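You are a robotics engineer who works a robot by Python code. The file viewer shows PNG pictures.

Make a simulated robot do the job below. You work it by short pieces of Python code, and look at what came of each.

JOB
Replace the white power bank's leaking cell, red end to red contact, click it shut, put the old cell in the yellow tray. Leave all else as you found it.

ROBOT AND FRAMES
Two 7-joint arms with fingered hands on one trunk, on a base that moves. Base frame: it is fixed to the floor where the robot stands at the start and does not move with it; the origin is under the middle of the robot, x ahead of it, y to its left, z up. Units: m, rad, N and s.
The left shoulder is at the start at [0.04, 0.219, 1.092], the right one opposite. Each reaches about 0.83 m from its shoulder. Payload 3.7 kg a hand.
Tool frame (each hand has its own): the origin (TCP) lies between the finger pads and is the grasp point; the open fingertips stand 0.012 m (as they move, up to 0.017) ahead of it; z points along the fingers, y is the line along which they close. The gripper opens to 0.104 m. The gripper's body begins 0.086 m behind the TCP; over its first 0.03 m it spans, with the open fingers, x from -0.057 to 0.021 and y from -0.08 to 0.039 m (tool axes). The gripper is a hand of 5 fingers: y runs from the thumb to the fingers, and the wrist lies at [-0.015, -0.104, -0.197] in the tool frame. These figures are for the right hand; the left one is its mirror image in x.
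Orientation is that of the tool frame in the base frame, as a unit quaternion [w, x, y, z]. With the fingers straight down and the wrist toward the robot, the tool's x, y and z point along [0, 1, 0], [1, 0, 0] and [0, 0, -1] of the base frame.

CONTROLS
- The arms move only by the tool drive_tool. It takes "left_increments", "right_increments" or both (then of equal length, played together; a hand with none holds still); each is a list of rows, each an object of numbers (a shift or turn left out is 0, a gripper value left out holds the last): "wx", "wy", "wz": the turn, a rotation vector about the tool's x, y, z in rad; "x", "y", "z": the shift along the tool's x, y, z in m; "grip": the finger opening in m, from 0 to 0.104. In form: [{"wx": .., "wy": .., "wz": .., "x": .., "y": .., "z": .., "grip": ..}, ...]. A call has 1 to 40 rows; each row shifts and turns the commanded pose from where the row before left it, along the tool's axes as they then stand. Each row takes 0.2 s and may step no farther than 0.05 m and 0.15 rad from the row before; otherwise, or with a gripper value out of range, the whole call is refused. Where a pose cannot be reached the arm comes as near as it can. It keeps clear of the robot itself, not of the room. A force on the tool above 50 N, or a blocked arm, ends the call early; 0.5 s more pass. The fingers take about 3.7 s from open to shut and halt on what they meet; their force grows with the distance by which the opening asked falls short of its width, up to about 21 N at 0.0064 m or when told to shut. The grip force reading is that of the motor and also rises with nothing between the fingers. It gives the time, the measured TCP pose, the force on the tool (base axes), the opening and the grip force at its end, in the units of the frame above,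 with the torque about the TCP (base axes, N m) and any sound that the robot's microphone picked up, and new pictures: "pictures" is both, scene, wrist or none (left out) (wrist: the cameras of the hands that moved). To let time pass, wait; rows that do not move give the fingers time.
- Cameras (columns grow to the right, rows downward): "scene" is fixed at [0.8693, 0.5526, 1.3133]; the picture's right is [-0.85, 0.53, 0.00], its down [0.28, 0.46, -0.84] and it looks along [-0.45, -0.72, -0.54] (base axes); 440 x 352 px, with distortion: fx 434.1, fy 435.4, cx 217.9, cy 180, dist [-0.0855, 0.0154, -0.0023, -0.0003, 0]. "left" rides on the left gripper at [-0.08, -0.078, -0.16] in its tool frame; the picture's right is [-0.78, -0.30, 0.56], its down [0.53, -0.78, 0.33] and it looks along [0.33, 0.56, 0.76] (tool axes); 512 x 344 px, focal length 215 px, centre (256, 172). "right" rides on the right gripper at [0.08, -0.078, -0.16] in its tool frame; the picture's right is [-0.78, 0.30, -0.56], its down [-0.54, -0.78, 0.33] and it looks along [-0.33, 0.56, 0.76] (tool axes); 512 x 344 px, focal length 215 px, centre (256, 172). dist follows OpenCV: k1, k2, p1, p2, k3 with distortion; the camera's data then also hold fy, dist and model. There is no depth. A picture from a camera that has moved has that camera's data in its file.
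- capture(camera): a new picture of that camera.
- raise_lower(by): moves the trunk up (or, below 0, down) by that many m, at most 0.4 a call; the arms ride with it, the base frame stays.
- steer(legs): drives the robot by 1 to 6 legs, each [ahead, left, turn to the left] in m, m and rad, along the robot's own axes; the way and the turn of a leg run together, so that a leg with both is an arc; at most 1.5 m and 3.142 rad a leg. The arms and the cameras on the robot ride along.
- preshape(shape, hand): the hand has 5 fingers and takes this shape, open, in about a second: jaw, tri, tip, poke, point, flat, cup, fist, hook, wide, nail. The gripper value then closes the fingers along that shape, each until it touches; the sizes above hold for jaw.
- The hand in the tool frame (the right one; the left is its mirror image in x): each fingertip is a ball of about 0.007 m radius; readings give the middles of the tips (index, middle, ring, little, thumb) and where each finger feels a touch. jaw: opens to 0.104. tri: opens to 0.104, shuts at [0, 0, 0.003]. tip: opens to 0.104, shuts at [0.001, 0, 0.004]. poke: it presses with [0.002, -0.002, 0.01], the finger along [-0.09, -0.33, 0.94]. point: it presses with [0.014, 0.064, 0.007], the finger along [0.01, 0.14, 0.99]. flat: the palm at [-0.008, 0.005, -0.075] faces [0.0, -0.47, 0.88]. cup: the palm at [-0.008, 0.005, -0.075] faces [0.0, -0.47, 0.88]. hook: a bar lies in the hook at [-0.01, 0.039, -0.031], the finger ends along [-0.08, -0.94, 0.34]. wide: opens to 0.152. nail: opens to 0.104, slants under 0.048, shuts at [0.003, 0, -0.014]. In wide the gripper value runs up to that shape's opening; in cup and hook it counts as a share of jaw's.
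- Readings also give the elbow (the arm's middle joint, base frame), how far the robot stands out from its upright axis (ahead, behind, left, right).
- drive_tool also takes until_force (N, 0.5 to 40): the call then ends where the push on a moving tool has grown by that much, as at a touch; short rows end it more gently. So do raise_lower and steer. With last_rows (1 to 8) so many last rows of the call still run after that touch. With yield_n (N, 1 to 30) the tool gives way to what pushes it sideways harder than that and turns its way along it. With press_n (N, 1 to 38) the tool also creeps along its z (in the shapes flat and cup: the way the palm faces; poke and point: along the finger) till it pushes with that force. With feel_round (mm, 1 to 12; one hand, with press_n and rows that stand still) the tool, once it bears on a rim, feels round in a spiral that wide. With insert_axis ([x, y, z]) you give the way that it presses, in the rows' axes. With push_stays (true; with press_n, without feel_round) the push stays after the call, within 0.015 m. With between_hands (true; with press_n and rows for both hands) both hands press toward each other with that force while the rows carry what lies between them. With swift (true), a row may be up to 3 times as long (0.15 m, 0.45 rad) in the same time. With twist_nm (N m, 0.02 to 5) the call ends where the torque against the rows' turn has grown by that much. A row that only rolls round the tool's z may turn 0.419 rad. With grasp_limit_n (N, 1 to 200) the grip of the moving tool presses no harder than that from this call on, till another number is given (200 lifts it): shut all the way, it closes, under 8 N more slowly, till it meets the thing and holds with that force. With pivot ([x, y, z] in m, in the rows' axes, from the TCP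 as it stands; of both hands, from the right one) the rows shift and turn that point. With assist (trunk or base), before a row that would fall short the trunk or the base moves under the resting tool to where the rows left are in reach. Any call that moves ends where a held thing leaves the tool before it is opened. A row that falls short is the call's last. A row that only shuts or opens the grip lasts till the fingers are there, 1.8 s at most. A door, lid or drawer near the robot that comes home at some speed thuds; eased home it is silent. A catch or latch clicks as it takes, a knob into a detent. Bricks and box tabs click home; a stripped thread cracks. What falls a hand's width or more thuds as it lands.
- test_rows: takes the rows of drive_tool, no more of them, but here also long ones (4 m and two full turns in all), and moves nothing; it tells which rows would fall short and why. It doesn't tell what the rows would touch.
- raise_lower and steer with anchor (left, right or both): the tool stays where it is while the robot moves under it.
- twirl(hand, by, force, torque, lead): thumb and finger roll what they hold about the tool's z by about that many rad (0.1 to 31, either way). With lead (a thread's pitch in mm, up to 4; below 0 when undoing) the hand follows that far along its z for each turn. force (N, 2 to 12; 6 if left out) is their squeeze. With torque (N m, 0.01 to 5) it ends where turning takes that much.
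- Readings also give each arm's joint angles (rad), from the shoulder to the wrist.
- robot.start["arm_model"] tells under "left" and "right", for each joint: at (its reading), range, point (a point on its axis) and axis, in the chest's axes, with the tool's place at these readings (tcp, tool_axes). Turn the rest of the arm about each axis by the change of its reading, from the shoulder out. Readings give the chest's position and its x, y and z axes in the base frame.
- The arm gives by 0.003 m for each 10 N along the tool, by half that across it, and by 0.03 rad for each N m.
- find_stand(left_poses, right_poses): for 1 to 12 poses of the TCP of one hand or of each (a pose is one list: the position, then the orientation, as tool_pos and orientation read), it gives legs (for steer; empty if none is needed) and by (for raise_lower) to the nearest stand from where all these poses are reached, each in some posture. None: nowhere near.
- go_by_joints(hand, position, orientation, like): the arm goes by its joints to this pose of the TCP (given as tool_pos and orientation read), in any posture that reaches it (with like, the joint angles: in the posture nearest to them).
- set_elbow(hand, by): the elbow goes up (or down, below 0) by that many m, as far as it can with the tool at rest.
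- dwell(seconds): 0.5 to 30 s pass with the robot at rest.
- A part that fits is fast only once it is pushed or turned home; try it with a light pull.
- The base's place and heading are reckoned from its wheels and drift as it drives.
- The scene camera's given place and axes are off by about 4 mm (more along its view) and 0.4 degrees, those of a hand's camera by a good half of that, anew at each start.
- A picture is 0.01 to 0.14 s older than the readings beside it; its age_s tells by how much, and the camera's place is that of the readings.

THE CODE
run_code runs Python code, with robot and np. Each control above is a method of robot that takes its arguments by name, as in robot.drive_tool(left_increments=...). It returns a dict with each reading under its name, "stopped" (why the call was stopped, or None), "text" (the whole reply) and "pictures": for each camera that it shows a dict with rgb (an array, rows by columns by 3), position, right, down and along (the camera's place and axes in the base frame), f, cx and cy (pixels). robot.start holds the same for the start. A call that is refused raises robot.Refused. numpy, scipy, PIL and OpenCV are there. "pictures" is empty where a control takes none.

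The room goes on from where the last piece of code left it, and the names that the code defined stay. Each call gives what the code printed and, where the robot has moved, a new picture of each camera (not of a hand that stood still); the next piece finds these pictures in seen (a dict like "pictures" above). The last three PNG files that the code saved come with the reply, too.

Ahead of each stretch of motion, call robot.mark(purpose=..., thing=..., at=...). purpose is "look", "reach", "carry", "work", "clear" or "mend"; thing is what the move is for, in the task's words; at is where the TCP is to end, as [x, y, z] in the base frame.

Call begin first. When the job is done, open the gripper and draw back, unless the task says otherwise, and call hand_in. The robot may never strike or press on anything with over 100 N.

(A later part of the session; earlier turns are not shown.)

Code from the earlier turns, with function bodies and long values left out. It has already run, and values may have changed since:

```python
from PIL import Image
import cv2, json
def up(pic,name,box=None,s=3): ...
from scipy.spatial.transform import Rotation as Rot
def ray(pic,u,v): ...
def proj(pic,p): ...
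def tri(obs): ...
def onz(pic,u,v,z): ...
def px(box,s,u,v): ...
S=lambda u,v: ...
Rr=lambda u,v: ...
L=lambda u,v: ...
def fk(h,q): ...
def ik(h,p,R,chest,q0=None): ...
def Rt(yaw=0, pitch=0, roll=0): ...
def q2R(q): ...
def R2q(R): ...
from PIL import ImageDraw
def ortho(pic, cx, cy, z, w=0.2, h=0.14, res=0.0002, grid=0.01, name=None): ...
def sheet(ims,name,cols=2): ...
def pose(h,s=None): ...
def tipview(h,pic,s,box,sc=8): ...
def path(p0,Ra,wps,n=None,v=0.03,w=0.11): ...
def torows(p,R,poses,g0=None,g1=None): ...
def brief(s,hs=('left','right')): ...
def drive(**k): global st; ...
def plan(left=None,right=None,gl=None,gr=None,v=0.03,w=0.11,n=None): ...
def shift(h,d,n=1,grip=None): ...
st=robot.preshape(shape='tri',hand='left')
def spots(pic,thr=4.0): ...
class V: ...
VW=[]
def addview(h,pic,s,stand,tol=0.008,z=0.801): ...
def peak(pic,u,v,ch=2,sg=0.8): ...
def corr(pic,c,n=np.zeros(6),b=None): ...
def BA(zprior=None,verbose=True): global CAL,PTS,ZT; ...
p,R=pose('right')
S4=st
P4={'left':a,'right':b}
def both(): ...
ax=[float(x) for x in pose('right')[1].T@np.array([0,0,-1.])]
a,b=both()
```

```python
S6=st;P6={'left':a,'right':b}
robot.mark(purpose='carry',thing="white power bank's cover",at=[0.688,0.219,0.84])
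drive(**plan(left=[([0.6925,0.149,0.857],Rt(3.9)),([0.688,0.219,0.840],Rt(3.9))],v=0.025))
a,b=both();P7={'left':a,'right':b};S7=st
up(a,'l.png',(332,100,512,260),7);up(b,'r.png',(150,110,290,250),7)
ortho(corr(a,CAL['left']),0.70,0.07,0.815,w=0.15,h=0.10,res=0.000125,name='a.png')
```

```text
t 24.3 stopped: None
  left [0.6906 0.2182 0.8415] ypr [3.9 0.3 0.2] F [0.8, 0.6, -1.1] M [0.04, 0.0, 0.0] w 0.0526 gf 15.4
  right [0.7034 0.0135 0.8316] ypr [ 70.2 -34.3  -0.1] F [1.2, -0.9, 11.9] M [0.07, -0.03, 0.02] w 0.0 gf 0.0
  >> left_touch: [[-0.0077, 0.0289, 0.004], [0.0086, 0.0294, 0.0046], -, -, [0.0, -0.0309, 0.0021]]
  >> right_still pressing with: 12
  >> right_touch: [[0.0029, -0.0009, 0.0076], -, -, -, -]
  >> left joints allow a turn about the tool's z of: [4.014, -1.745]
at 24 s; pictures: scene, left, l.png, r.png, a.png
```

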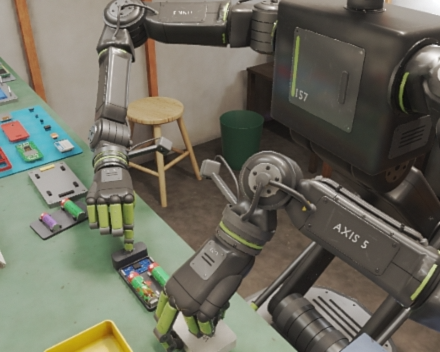

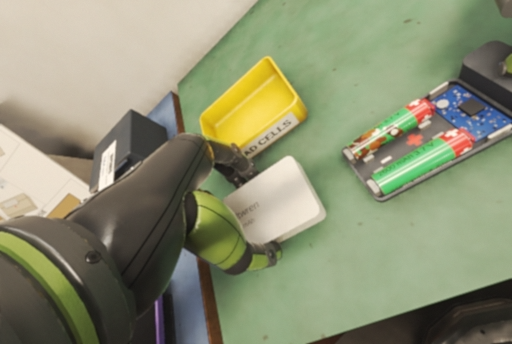

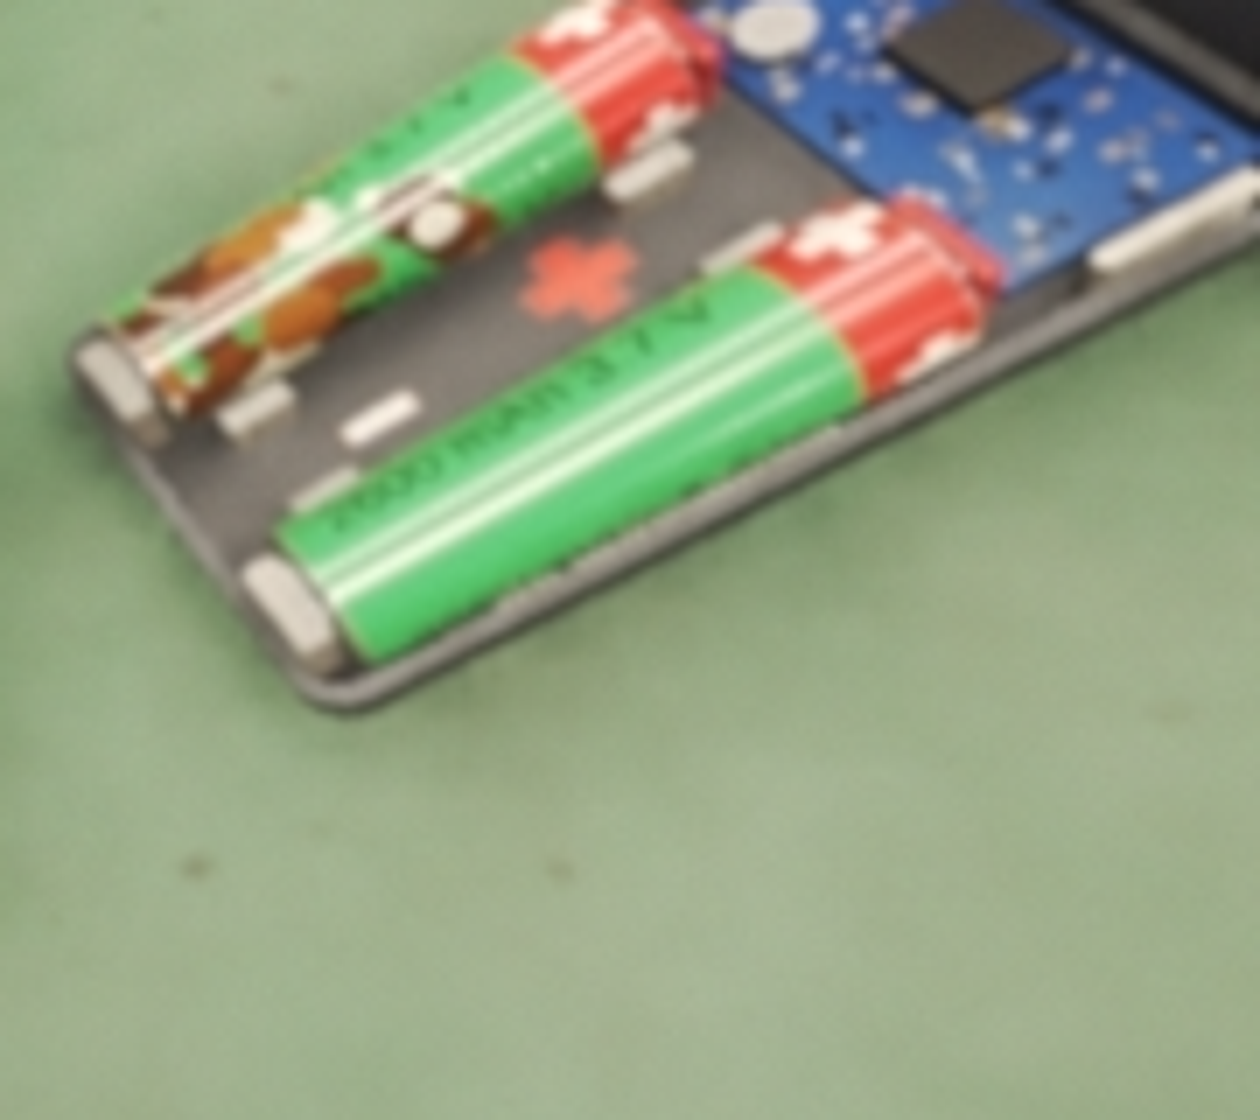

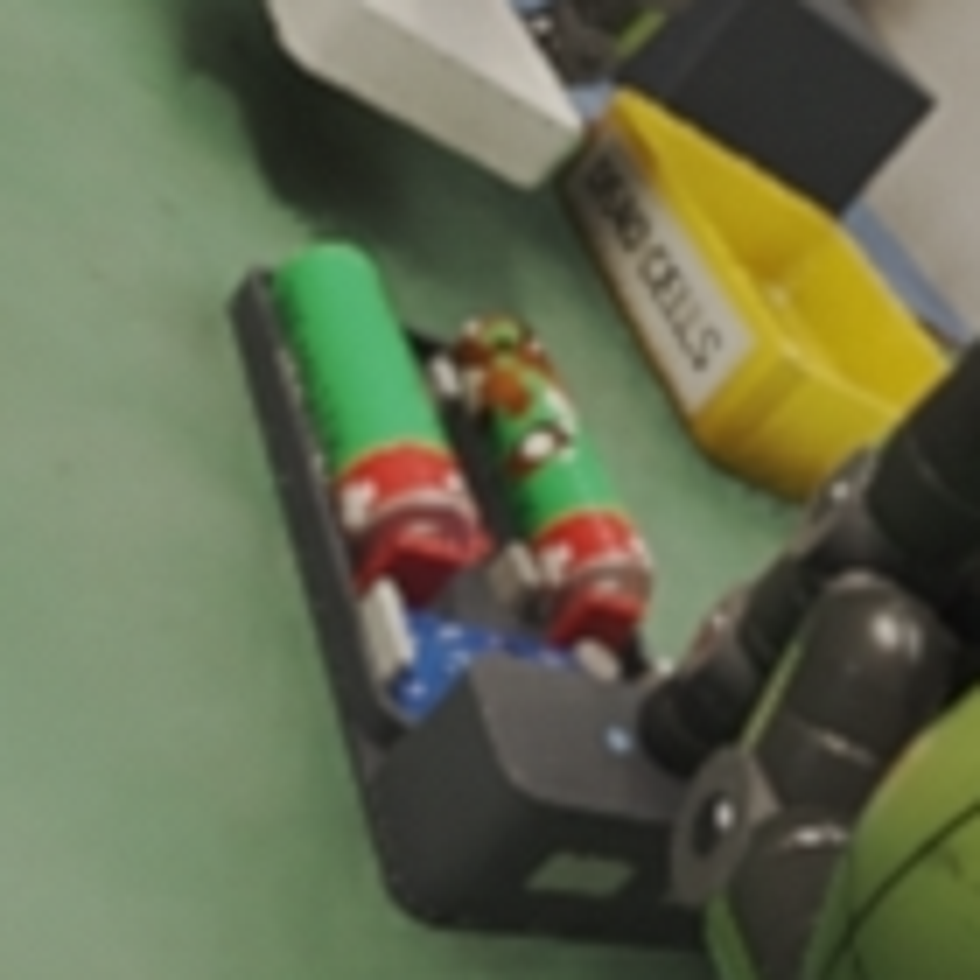

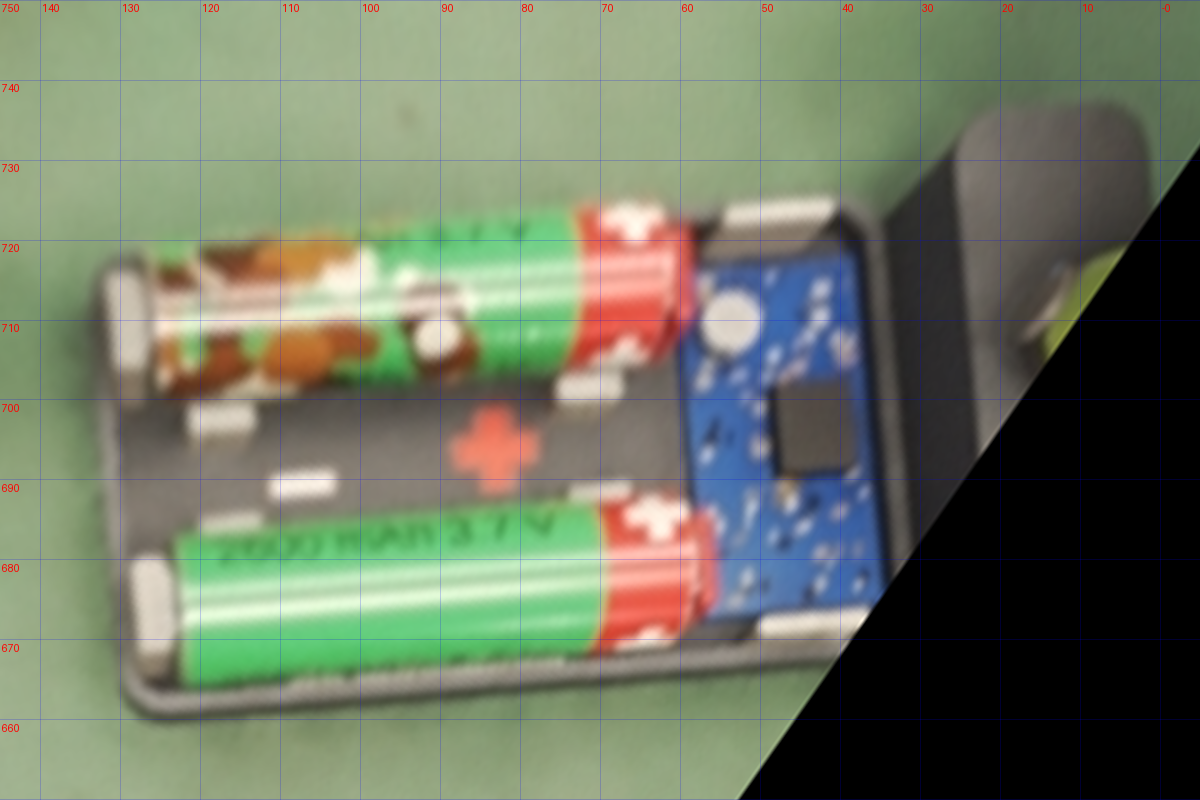

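```python
robot.mark(purpose='carry',thing="white power bank's cover",at=[0.689,0.219,0.814])
drive(left_increments=[{'z':0.005}]*4+[{'z':0.003},{'z':0.002}]+[{'z':0.001}]*4,until_force=2.5)
a,b=both();P8={'left':a,'right':b};S8=st
up(b,'r.png',(130,70,290,250),6)
```

```text
t 26.6 stopped: None
  left [0.6898 0.2201 0.8127] ypr [4.1 0.3 0.2] F [0.2, -0.4, 0.2] M [-0.01, 0.0, 0.04] w 0.0526 gf 15.8
  right [0.7034 0.0135 0.8315] ypr [ 70.3 -34.3  -0.2] F [0.9, 0.0, 12.5] M [0.05, 0.07, 0.0] w 0.0 gf 0.2
  >> left_touch: [[-0.0096, 0.029, 0.0041], [0.0094, 0.0285, 0.0042], -, -, [0.0001, -0.0311, 0.0029]]
  >> right_still pressing with: 12
  >> right_touch: [[0.0033, -0.0012, 0.0069], -, -, -, -]
  >> left joints allow a turn about the tool's z of: [4.014, -1.745]
at 27 s; pictures: scene, left, r.png
```

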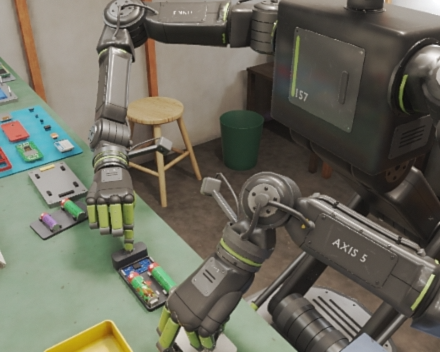

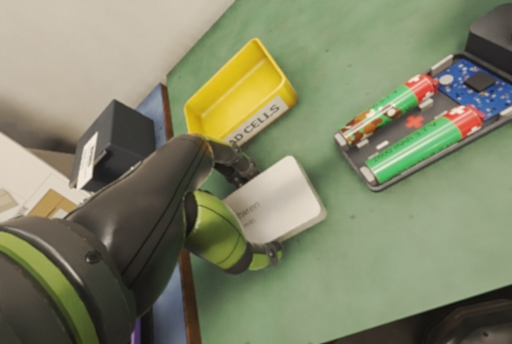

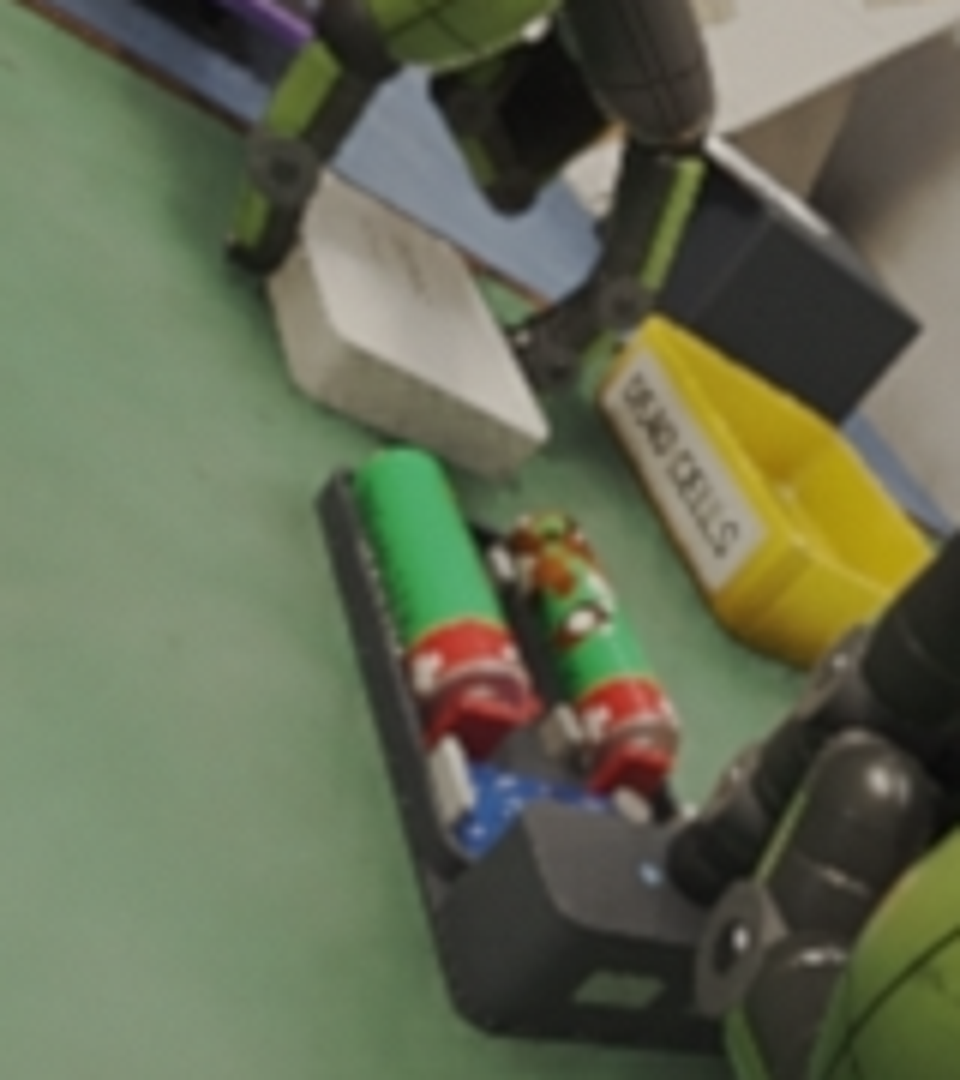

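```python
def addv(h,pic,s,tol=0.003):
    o=V();o.h=h;o.pic=pic;o.s=s;o.stand=1;o.obs={};pc=corr(pic,CAL[h])
    ks=[k for k in PTS if k[0]=='s'];X=np.array([PTS[k] for k in ks])
    for u,v,a in spots(pic,3.0):
        d=np.linalg.norm(X[:,:2]-onz(pc,u,v,ZT)[:2],axis=1);k=int(d.argmin())
        if d[k]<tol: o.obs[ks[k]]=(u,v)
    VW.append(o);o.pc=pc;return o
v4l=addv('left',P4['left'],S4);v4r=addv('right',P4['right'],S4);v6l=addv('left',P6['left'],S6)
v7l=addv('left',P7['left'],S7);v7r=addv('right',P7['right'],S7);v8l=addv('left',P8['left'],S8)
v4l.obs['led0']=peak(v4l.pic,*px((200,130),6,739,304));v4r.obs['led0']=peak(v4r.pic,*px((150,110),6,526,638))
v6l.obs['led0b']=peak(v6l.pic,*px((200,130),6,795,368));v7r.obs['led0b']=peak(v7r.pic,*px((150,110),7,619,739))
BA(zprior={'ledm':0.8238})
sheet([ortho(o.pc,0.70,0.085,0.8125,w=0.115,h=0.08,res=0.000125) for o in (v7l,v8l,v7r)]+[ortho(corr(seen['scene'],CAL['scene']),0.70,0.085,0.8125,w=0.115,h=0.08,res=0.000125)],'a.png')
up(P8['left'],'l.png',(322,30,512,200),7)
```

```text
cal [[ 2.4  1.3 -4.9 -1.1  2.  -0.4]
 [-0.1 -2.1  1.5 -2.3  3.3  0.5]
 [-0.1  2.2  1.5 -3.4  5.8  1.5]] sd [[0.8 0.8 0.7 1.5 1.5 1.7]
 [0.8 0.7 0.7 1.8 1.9 1.5]
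 [2.6 2.6 2.4 3.2 3.4 4. ]] drift [-2.7 -2.4  2.1] z 0.7997 0.0007
[('left', 5, 0.15), ('right', 7, 0.14), ('left', 16, 0.14), ('right', 20, 0.11), ('left', 16, 0.19), ('right', 15, 0.12), ('scene', 6, 0.11), ('left', 9, 0.14), ('right', 5, 0.08), ('left', 12, 0.12), ('left', 8, 0.1), ('right', 7, 0.19), ('left', 7, 0.13)]
{'led0': (array([0.6932, 0.0151, 0.8238]), array([0.0007, 0.0007, 0.0008])), 'led0b': (array([0.6935, 0.0155, 0.8239]), array([0.0007, 0.0008, 0.0008])), 'led1': (array([0.6992, 0.0155, 0.8237]), array([0.0007, 0.0008, 0.001 ])), 'led2': (array([0.7051, 0.0159, 0.824 ]), array([0.0007, 0.0008, 0.001 ])), 'led3': (array([0.7111, 0.0163, 0.8239]), array([0.0007, 0.0008, 0.001 ])), 'ledm': (array([0.7022, 0.0158, 0.8237]), array([0.0007, 0.0007, 0.0006]))}
at 27 s; pictures: a.png, l.png
```

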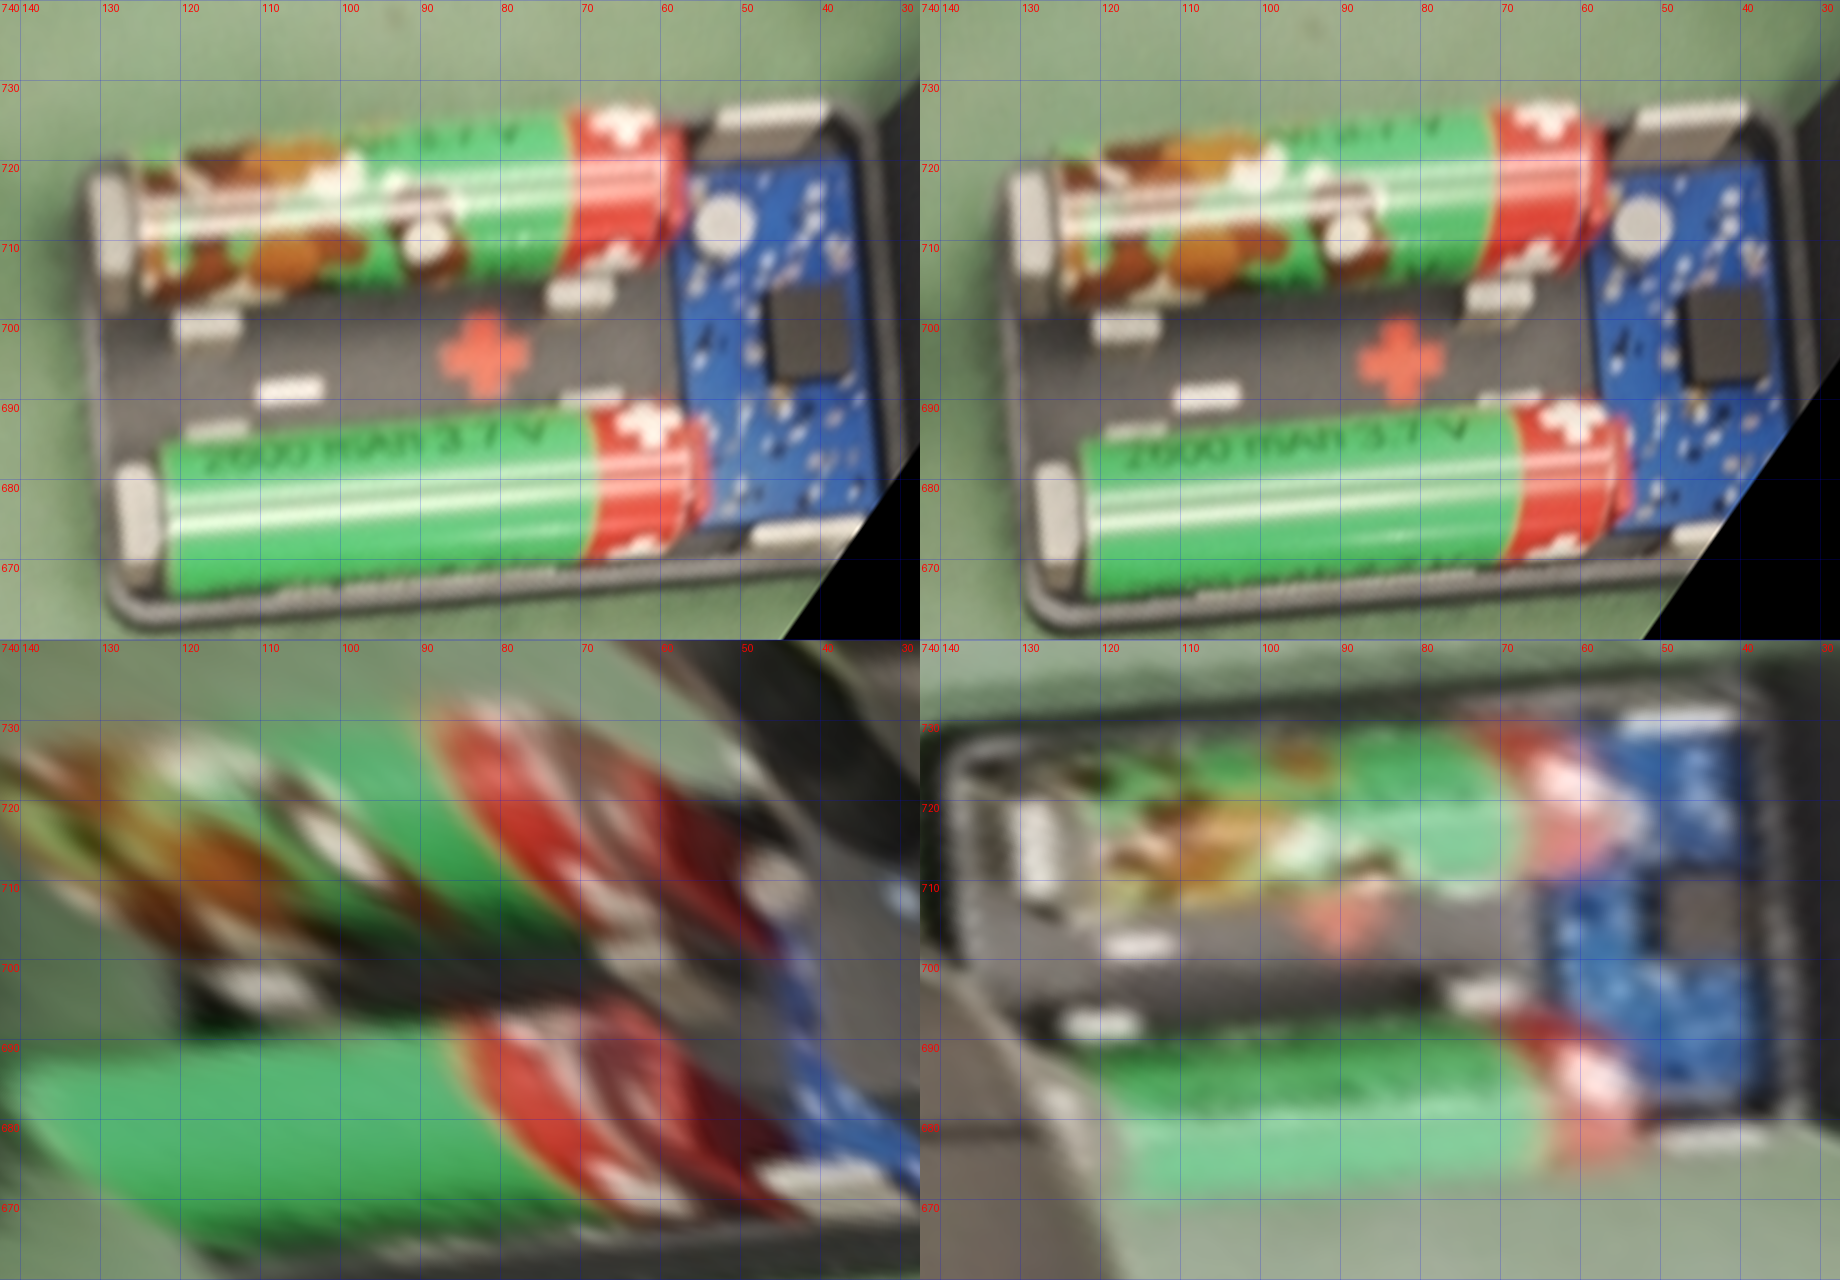

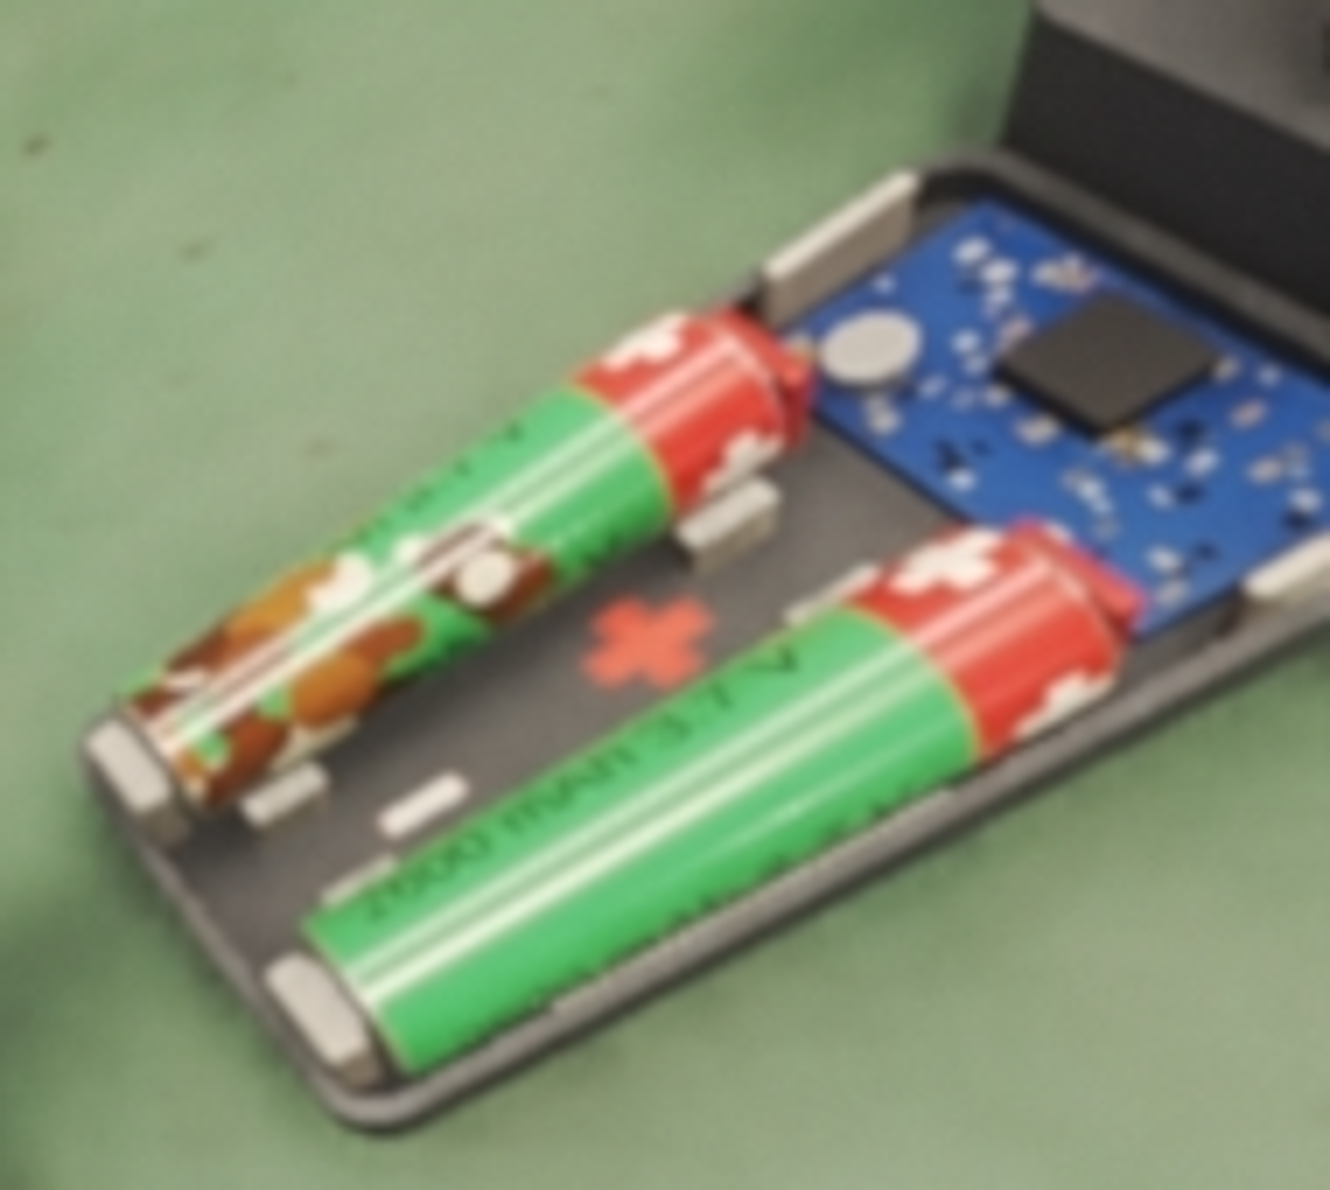

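```python
robot.mark(purpose='clear',thing="white power bank's cover",at=[0.689,0.219,0.812])
drive(left_increments=[{'z':0.0007},{'grip':0.072}])
S9=st;P9={'left':robot.capture(camera='left')['pictures']['left'],'right':robot.capture(camera='right')['pictures']['right']}
robot.mark(purpose='reach',thing="leaking cell",at=[0.716,0.093,0.842])
pl=plan(left=[([0.690,0.218,0.842],Rt(3.9)),([0.702,0.16,0.858],Rt(3.9)),([0.7145,0.102,0.852],Rt(3.9)),([0.7158,0.0928,0.842],Rt(3.9))],v=0.02)
rows=pl['left_increments'];zz=np.cumsum([-r['z'] for r in rows]);k=int(np.argmax(zz>0.022))
for r in rows[k+1:]: r['grip']=0.024
drive(**pl);print(st['left_fingertips'])
a,b=both();P10={'left':a,'right':b};S10=st
sheet([tipview('left',corr(a,CAL['left']),st,(200,130,380,290),6),tipview('left',corr(b,CAL['right']),st,(160,70,300,240),6)],'a.png')
```

```text
t 28.1 stopped: None
  left [0.6877 0.2179 0.8116] ypr [4.  0.3 0.2] F [-0.5, 0.1, 0.1] M [-0.01, -0.03, -0.02] w 0.0757 gf 0.0
  right [0.7032 0.0132 0.8314] ypr [ 70.3 -34.3  -0.2] F [1.2, 0.5, 11.8] M [0.07, 0.02, 0.04] w 0.0 gf 0.0
  >> left_touch: [-, [0.012, 0.048, 0.0118], -, -, -]
  >> right_still pressing with: 12
  >> right_touch: [[0.0028, -0.0011, 0.0081], -, -, -, -]
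  >> left joints allow a turn about the tool's z of: [4.014, -1.745]
t 31.0 stopped: None
  left [0.7192 0.0939 0.8424] ypr [4.  0.2 0. ] F [0.0, 0.3, -0.3] M [-0.02, 0.0, 0.01] w 0.0254 gf 0.1
  right [0.7034 0.0131 0.8322] ypr [ 70.4 -34.3  -0.2] F [2.0, 3.8, 11.4] M [0.06, 0.02, -0.03] w 0.0 gf 0.1
  >> right_still pressing with: 12
  >> right_touch: [[0.0028, -0.004, 0.0055], -, -, -, -]
  >> left joints allow a turn about the tool's z of: [3.84, -1.745]
[[-0.0087, 0.0193, 0.0047], [0.0088, 0.0185, 0.0041], [0.0245, -0.0068, -0.0557], [0.0375, -0.0082, -0.0623], [-0.0003, -0.0199, 0.004]]
at 31 s; pictures: scene, left
```

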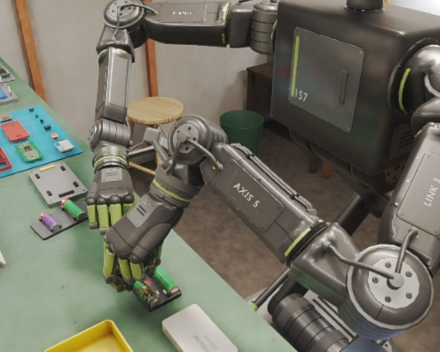

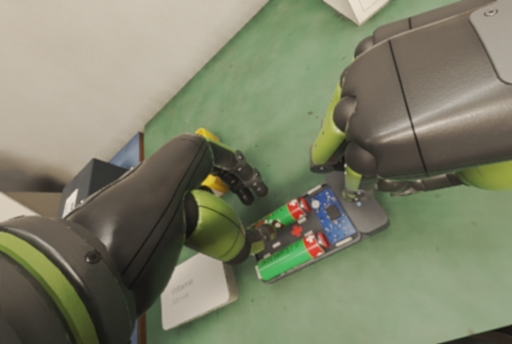

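```python
v10l=addv('left',P10['left'],S10);v10r=addv('right',P10['right'],S10)
BA(zprior={'ledm':0.8238})
# nominal mount (mean over views) so that the tool pose can be recovered from the fitted camera pose
def mount(h):
    ps=[];Cs=[]
    for o in VW:
        if o.h==h:
            p,R=pose(h,o.s);ps.append(R.T@(o.pic['position']-p));Cs.append(R.T@np.stack([o.pic['right'],o.pic['down'],o.pic['along']],1))
    print(h,(np.array(ps)*1000).round(1).tolist())
    return np.array([-0.08 if h=='left' else 0.08,-0.078,-0.16]),Rot.from_matrix(Cs).mean().as_matrix()
MT={h:mount(h) for h in('left','right')}
def toolcam(h,pic):
    p,C=MT[h];o=dict(pic);o.update(position=p,right=C[:,0],down=C[:,1],along=C[:,2]);return corr(o,CAL[h])
def vpose(o):
    t=toolcam(o.h,o.pic);Ct=np.stack([t['right'],t['down'],t['along']],1);Cw=np.stack([o.pc['right'],o.pc['down'],o.pc['along']],1)
    R=Cw@Ct.T;return o.pc['position']-R@t['position'],R
for o in VW:
    if o.h!='scene' and o.stand==1: print(o.h,vpose(o)[0].round(4),pose(o.h,o.s)[0],((vpose(o)[0]-pose(o.h,o.s)[0])*1000).round(1))
up(P10['left'],'l.png',(220,160,400,300),7);up(P10['right'],'r.png',(160,70,300,240),7)
```

```text
cal [[ 2.3  1.5 -5.  -0.9  2.  -0.8]
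 [-0.  -1.8  1.7 -1.9  2.9  0.8]
 [-0.2  2.4  1.3 -3.4  5.8  1.6]] sd [[0.8 0.8 0.7 1.4 1.5 1.6]
 [0.8 0.7 0.7 1.8 1.8 1.4]
 [2.6 2.6 2.4 3.2 3.3 3.9]] drift [-2.7 -2.5  2.1] z 0.7996 0.0007
[('left', 5, 0.15), ('right', 7, 0.15), ('left', 16, 0.13), ('right', 20, 0.11), ('left', 16, 0.19), ('right', 15, 0.12), ('scene', 6, 0.12), ('left', 9, 0.13), ('right', 5, 0.08), ('left', 12, 0.12), ('left', 8, 0.11), ('right', 7, 0.2), ('left', 7, 0.14), ('left', 13, 0.12), ('right', 5, 0.11)]
{'led0': (array([0.6933, 0.015 , 0.8236]), array([0.0007, 0.0007, 0.0008])), 'led0b': (array([0.6936, 0.0155, 0.8238]), array([0.0007, 0.0008, 0.0008])), 'led1': (array([0.6994, 0.0155, 0.8236]), array([0.0007, 0.0008, 0.001 ])), 'led2': (array([0.7052, 0.0158, 0.8238]), array([0.0007, 0.0008, 0.001 ])), 'led3': (array([0.7112, 0.0163, 0.8238]), array([0.0007, 0.0008, 0.001 ])), 'ledm': (array([0.7023, 0.0157, 0.8236]), array([0.0007, 0.0007, 0.0006]))}
left [[-81.1, -74.5, -160.6], [-80.1, -74.7, -159.7], [-81.4, -76.4, -158.8], [-79.4, -75.1, -159.9], [-80.7, -76.0, -159.2], [-79.5, -76.9, -159.7], [-79.9, -77.4, -161.2], [-81.6, -75.9, -159.4]]
right [[82.8, -77.2, -160.2], [80.8, -77.6, -159.6], [79.8, -77.4, -158.6], [80.2, -76.3, -159.1], [80.2, -78.0, -158.2], [80.2, -77.5, -157.5]]
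left [0.723  0.2531 0.9757] [0.7205 0.2532 0.9759] [ 2.5 -0.1 -0.2]
right [ 0.7239 -0.1595  1.028 ] [ 0.7238 -0.1604  1.0287] [ 0.1  0.9 -0.7]
left [0.7047 0.0816 0.8759] [0.7021 0.0824 0.8768] [ 2.6 -0.8 -0.9]
right [0.7023 0.0114 0.8765] [0.7017 0.0103 0.8771] [ 0.6  1.1 -0.6]
left [0.7006 0.0799 0.8178] [0.6984 0.0794 0.8176] [2.2 0.5 0.2]
right [0.7041 0.0154 0.8307] [0.7038 0.0141 0.8311] [ 0.3  1.3 -0.4]
left [0.6994 0.0785 0.8499] [0.6969 0.079  0.8505] [ 2.5 -0.5 -0.6]
left [0.6919 0.2188 0.8408] [0.6906 0.2182 0.8415] [ 1.3  0.6 -0.7]
right [0.7037 0.0147 0.8305] [0.7034 0.0135 0.8316] [ 0.3  1.2 -1.1]
left [0.6906 0.2192 0.8131] [0.6898 0.2201 0.8127] [ 0.8 -0.9  0.4]
left [0.721  0.0931 0.8422] [0.7192 0.0939 0.8424] [ 1.8 -0.8 -0.2]
right [0.704  0.0154 0.8303] [0.7034 0.0131 0.8322] [ 0.6  2.3 -1.9]
at 31 s; pictures: l.png, r.png
```

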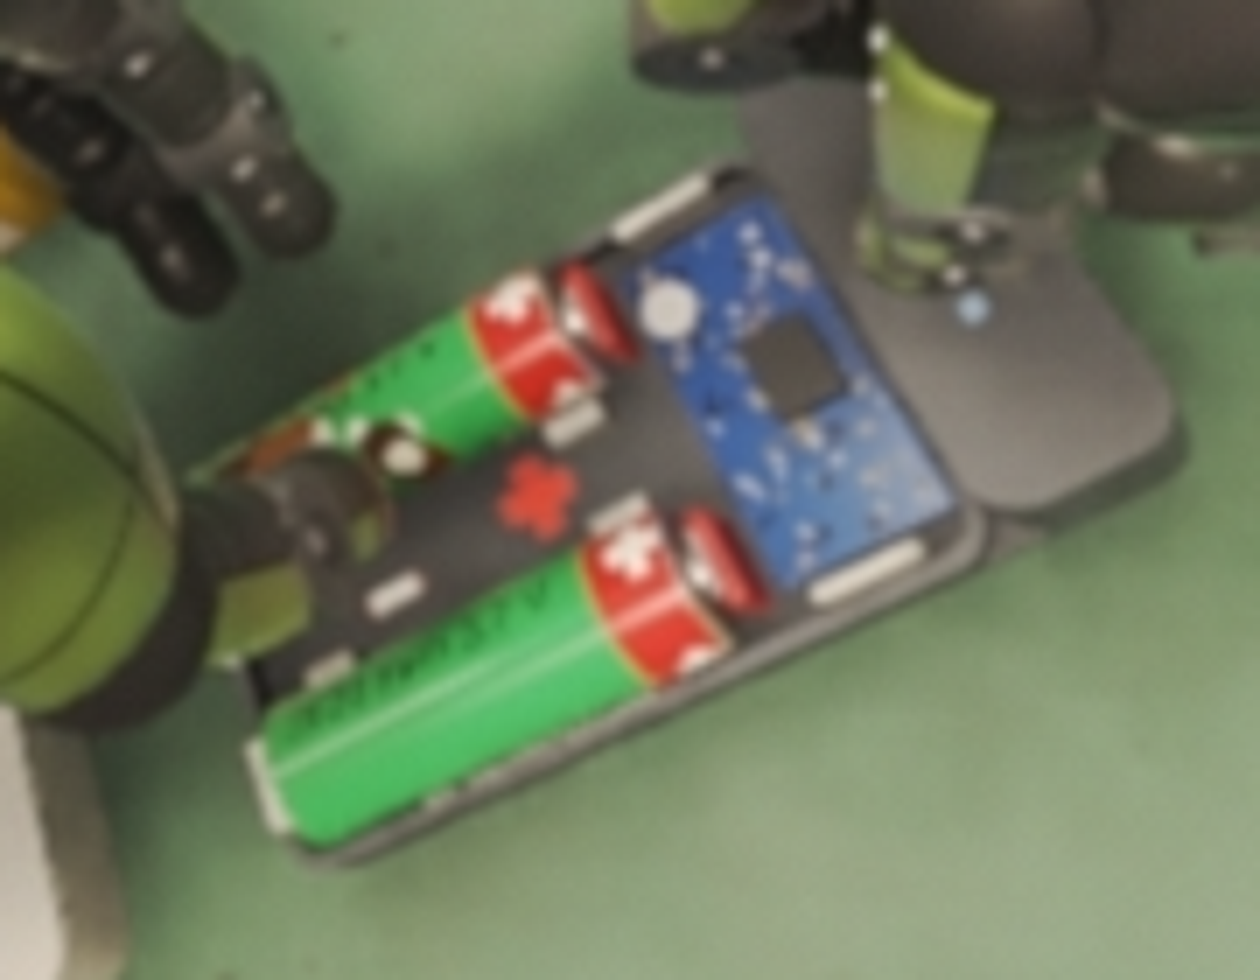

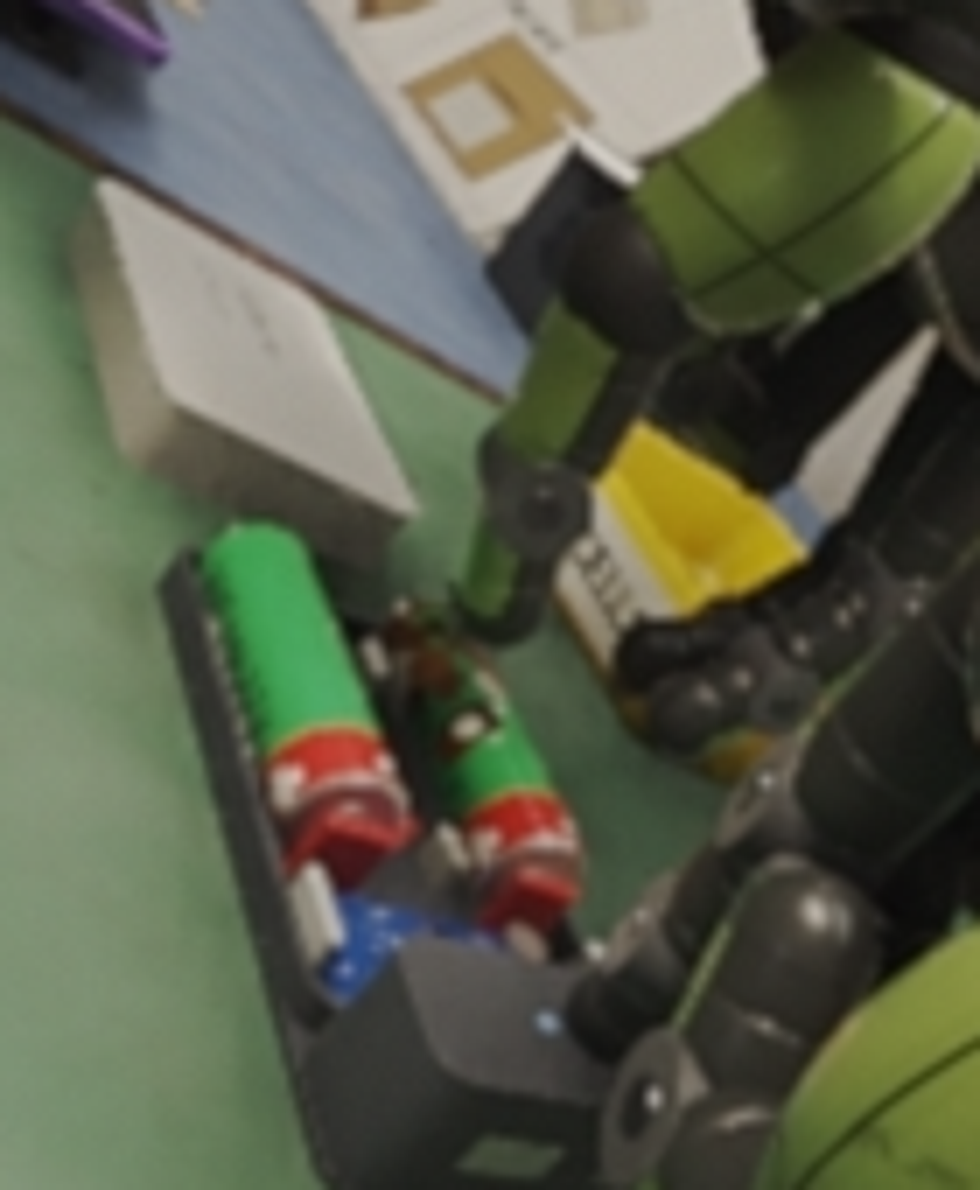

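```python
def canvas(pic,box,sc):
    im=Image.fromarray(np.asarray(pic['rgb']).astype(np.uint8)).crop(box);return im.resize((im.width*sc,im.height*sc),Image.BICUBIC)
def gam(im,g=0.6): return im.point(lambda x:255*(x/255)**g)
def poly(im,pic,box,sc,pts,col):
    uv=(proj(pic,np.array(pts))+.5-np.array(box[:2]))*sc;ImageDraw.Draw(im).line([tuple(x) for x in uv],fill=col)
def sph(im,pic,box,sc,c,r,col):
    d=c-pic['position'];d/=np.linalg.norm(d);e=np.cross(d,[0.3,0.2,1]);e/=np.linalg.norm(e);f=np.cross(d,e);t=np.linspace(0,2*np.pi,40)[:,None]
    poly(im,pic,box,sc,c+r*(np.cos(t)*e+np.sin(t)*f),col)
ims=[]
for o,box in((v10l,(225,165,300,255)),(v10r,(210,115,285,205))):
    im=gam(canvas(o.pic,box,10))
    for (p,R),col in((vpose(v10l),'red'),(pose('left',S10),'cyan')):
        for i in(0,1,4): sph(im,o.pc,box,10,p+R@np.array(S10['left_fingertips'][i]),0.0068,col)
    ims.append(im)
sheet(ims,'a.png')
# side view: rectify the right camera on the vertical plane through the thumb
def planeview(pic,o,e1,e2,w,h,res=0.0001):
    W=int(w/res);H=int(h/res);A,B=np.meshgrid((np.arange(W)+.5)*res-w/2,h/2-(np.arange(H)+.5)*res)
    uv=proj(pic,np.array(o)+A.reshape(-1,1)*np.array(e1)+B.reshape(-1,1)*np.array(e2)).astype(np.float32)
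    im=Image.fromarray(cv2.remap(np.asarray(pic['rgb']).astype(np.uint8),uv[:,0].reshape(H,W),uv[:,1].reshape(H,W),cv2.INTER_CUBIC));d=ImageDraw.Draw(im,'RGBA')
    for k in range(-10,11):
        c=(255,0,0,120) if k==0 else (0,0,255,60)
        d.line([(W/2+k*.01/res,0),(W/2+k*.01/res,H)],fill=c);d.line([(0,H/2+k*.01/res),(W,H/2+k*.01/res)],fill=c)
    return im
EX=np.array([np.cos(np.radians(3.9)),np.sin(np.radians(3.9)),0]);EY=np.array([-EX[1],EX[0],0]);EZ=np.array([0,0,1.])
gam(planeview(v10r.pc,[0.6968,0.0916,0.8423],EX,EZ,0.12,0.1)).save('b.png')
```

```text
at 31 s; pictures: a.png, b.png
```

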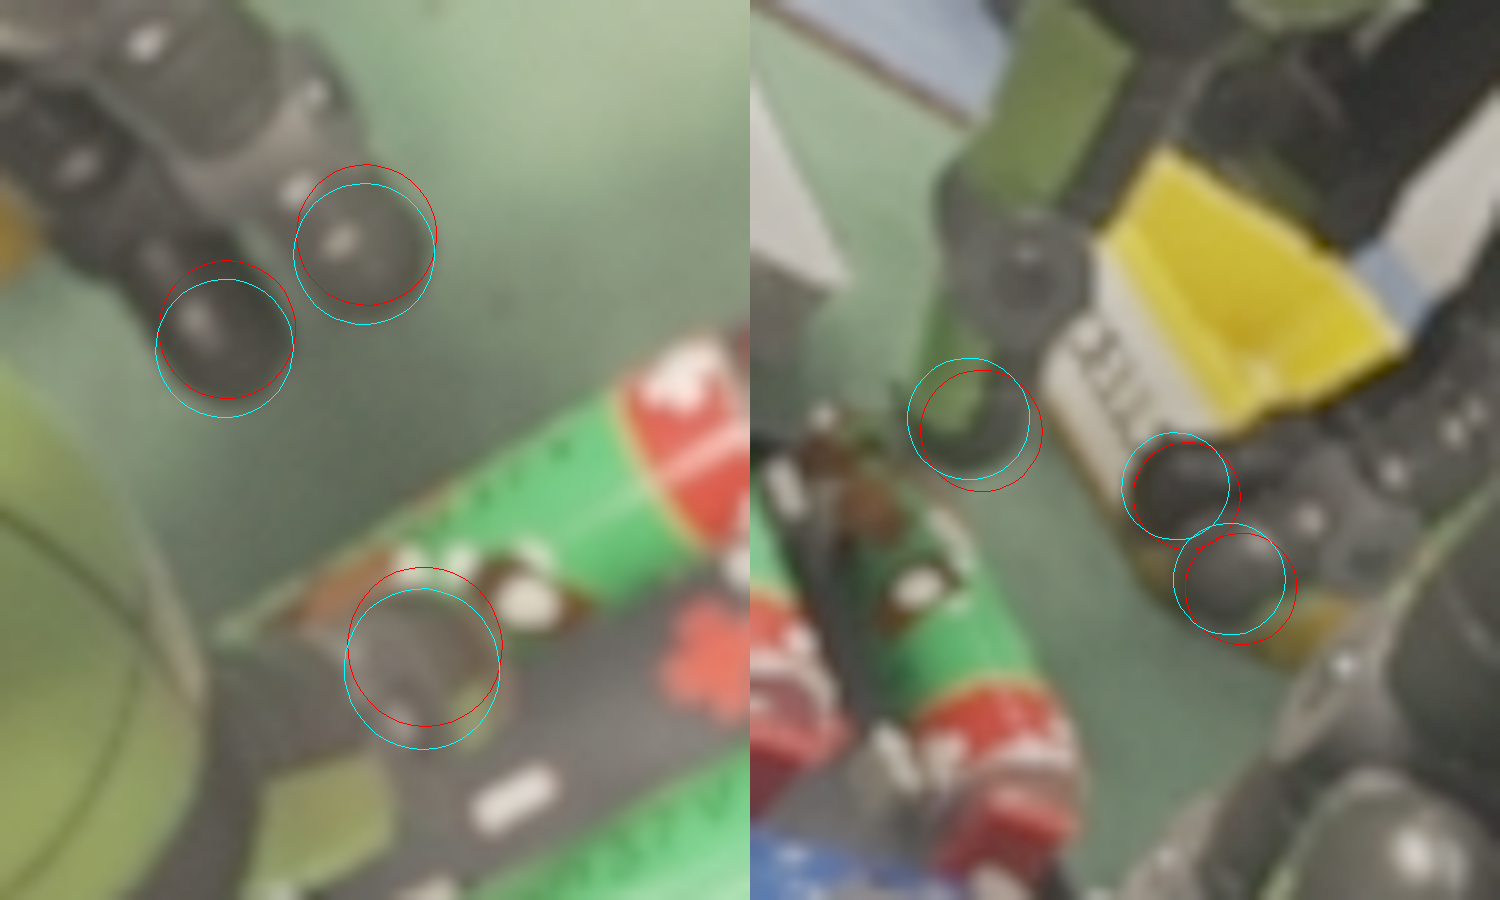

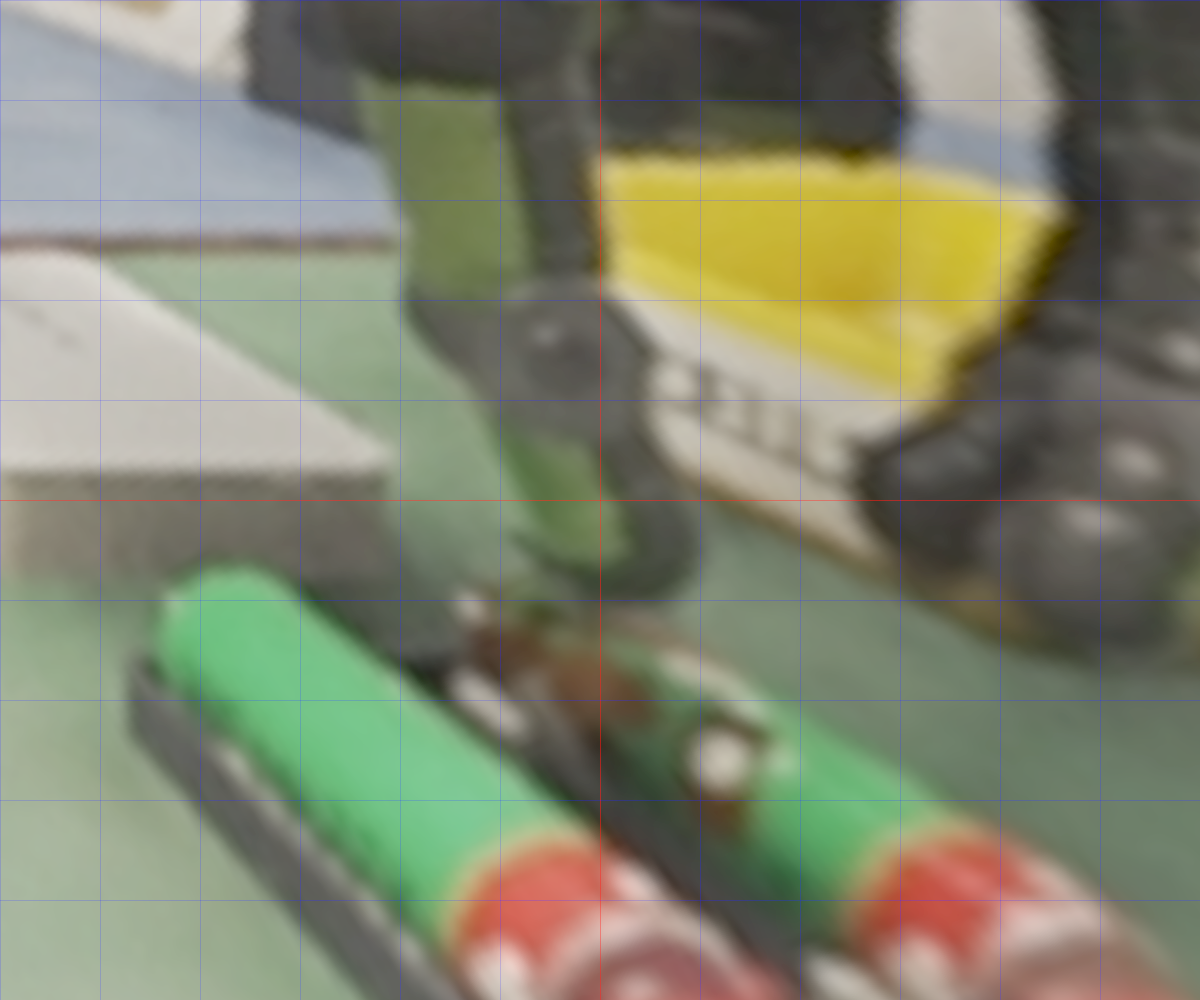

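```python
robot.mark(purpose='reach',thing="leaking cell",at=[0.7158,0.0928,0.8165])
rows=shift('left',[-0.0034,-0.0009,-0.011],3,grip=0.0205)+shift('left',[0,0,-0.0147],5)
drive(left_increments=rows,until_force=4);print(st['left_fingertips'])
a,b=both()
sheet([gam(canvas(a,(220,160,380,300),6),.8),gam(canvas(b,(170,100,290,230),7),.7)],'a.png')
```

```text
t 33.8 stopped: None
  left [0.7145 0.0937 0.8156] ypr [4. 0. 0.] F [0.6, -0.5, 0.8] M [0.01, 0.0, 0.02] w 0.0208 gf 0.1
  right [0.7029 0.0115 0.83  ] ypr [ 70.3 -34.1  -0.1] F [-1.0, -1.8, 10.9] M [0.03, 0.01, 0.0] w 0.0 gf 0.1
  >> right_still pressing with: 12
  >> right_touch: [[0.0024, 0.0002, 0.0074], -, -, -, -]
  >> left joints allow a turn about the tool's z of: [4.014, -1.745]
[[-0.0084, 0.0176, 0.0044], [0.0091, 0.0166, 0.0031], [0.0245, -0.0068, -0.0557], [0.0358, -0.0081, -0.0618], [0.0001, -0.0185, 0.0023]]
at 34 s; pictures: scene, left, a.png
```

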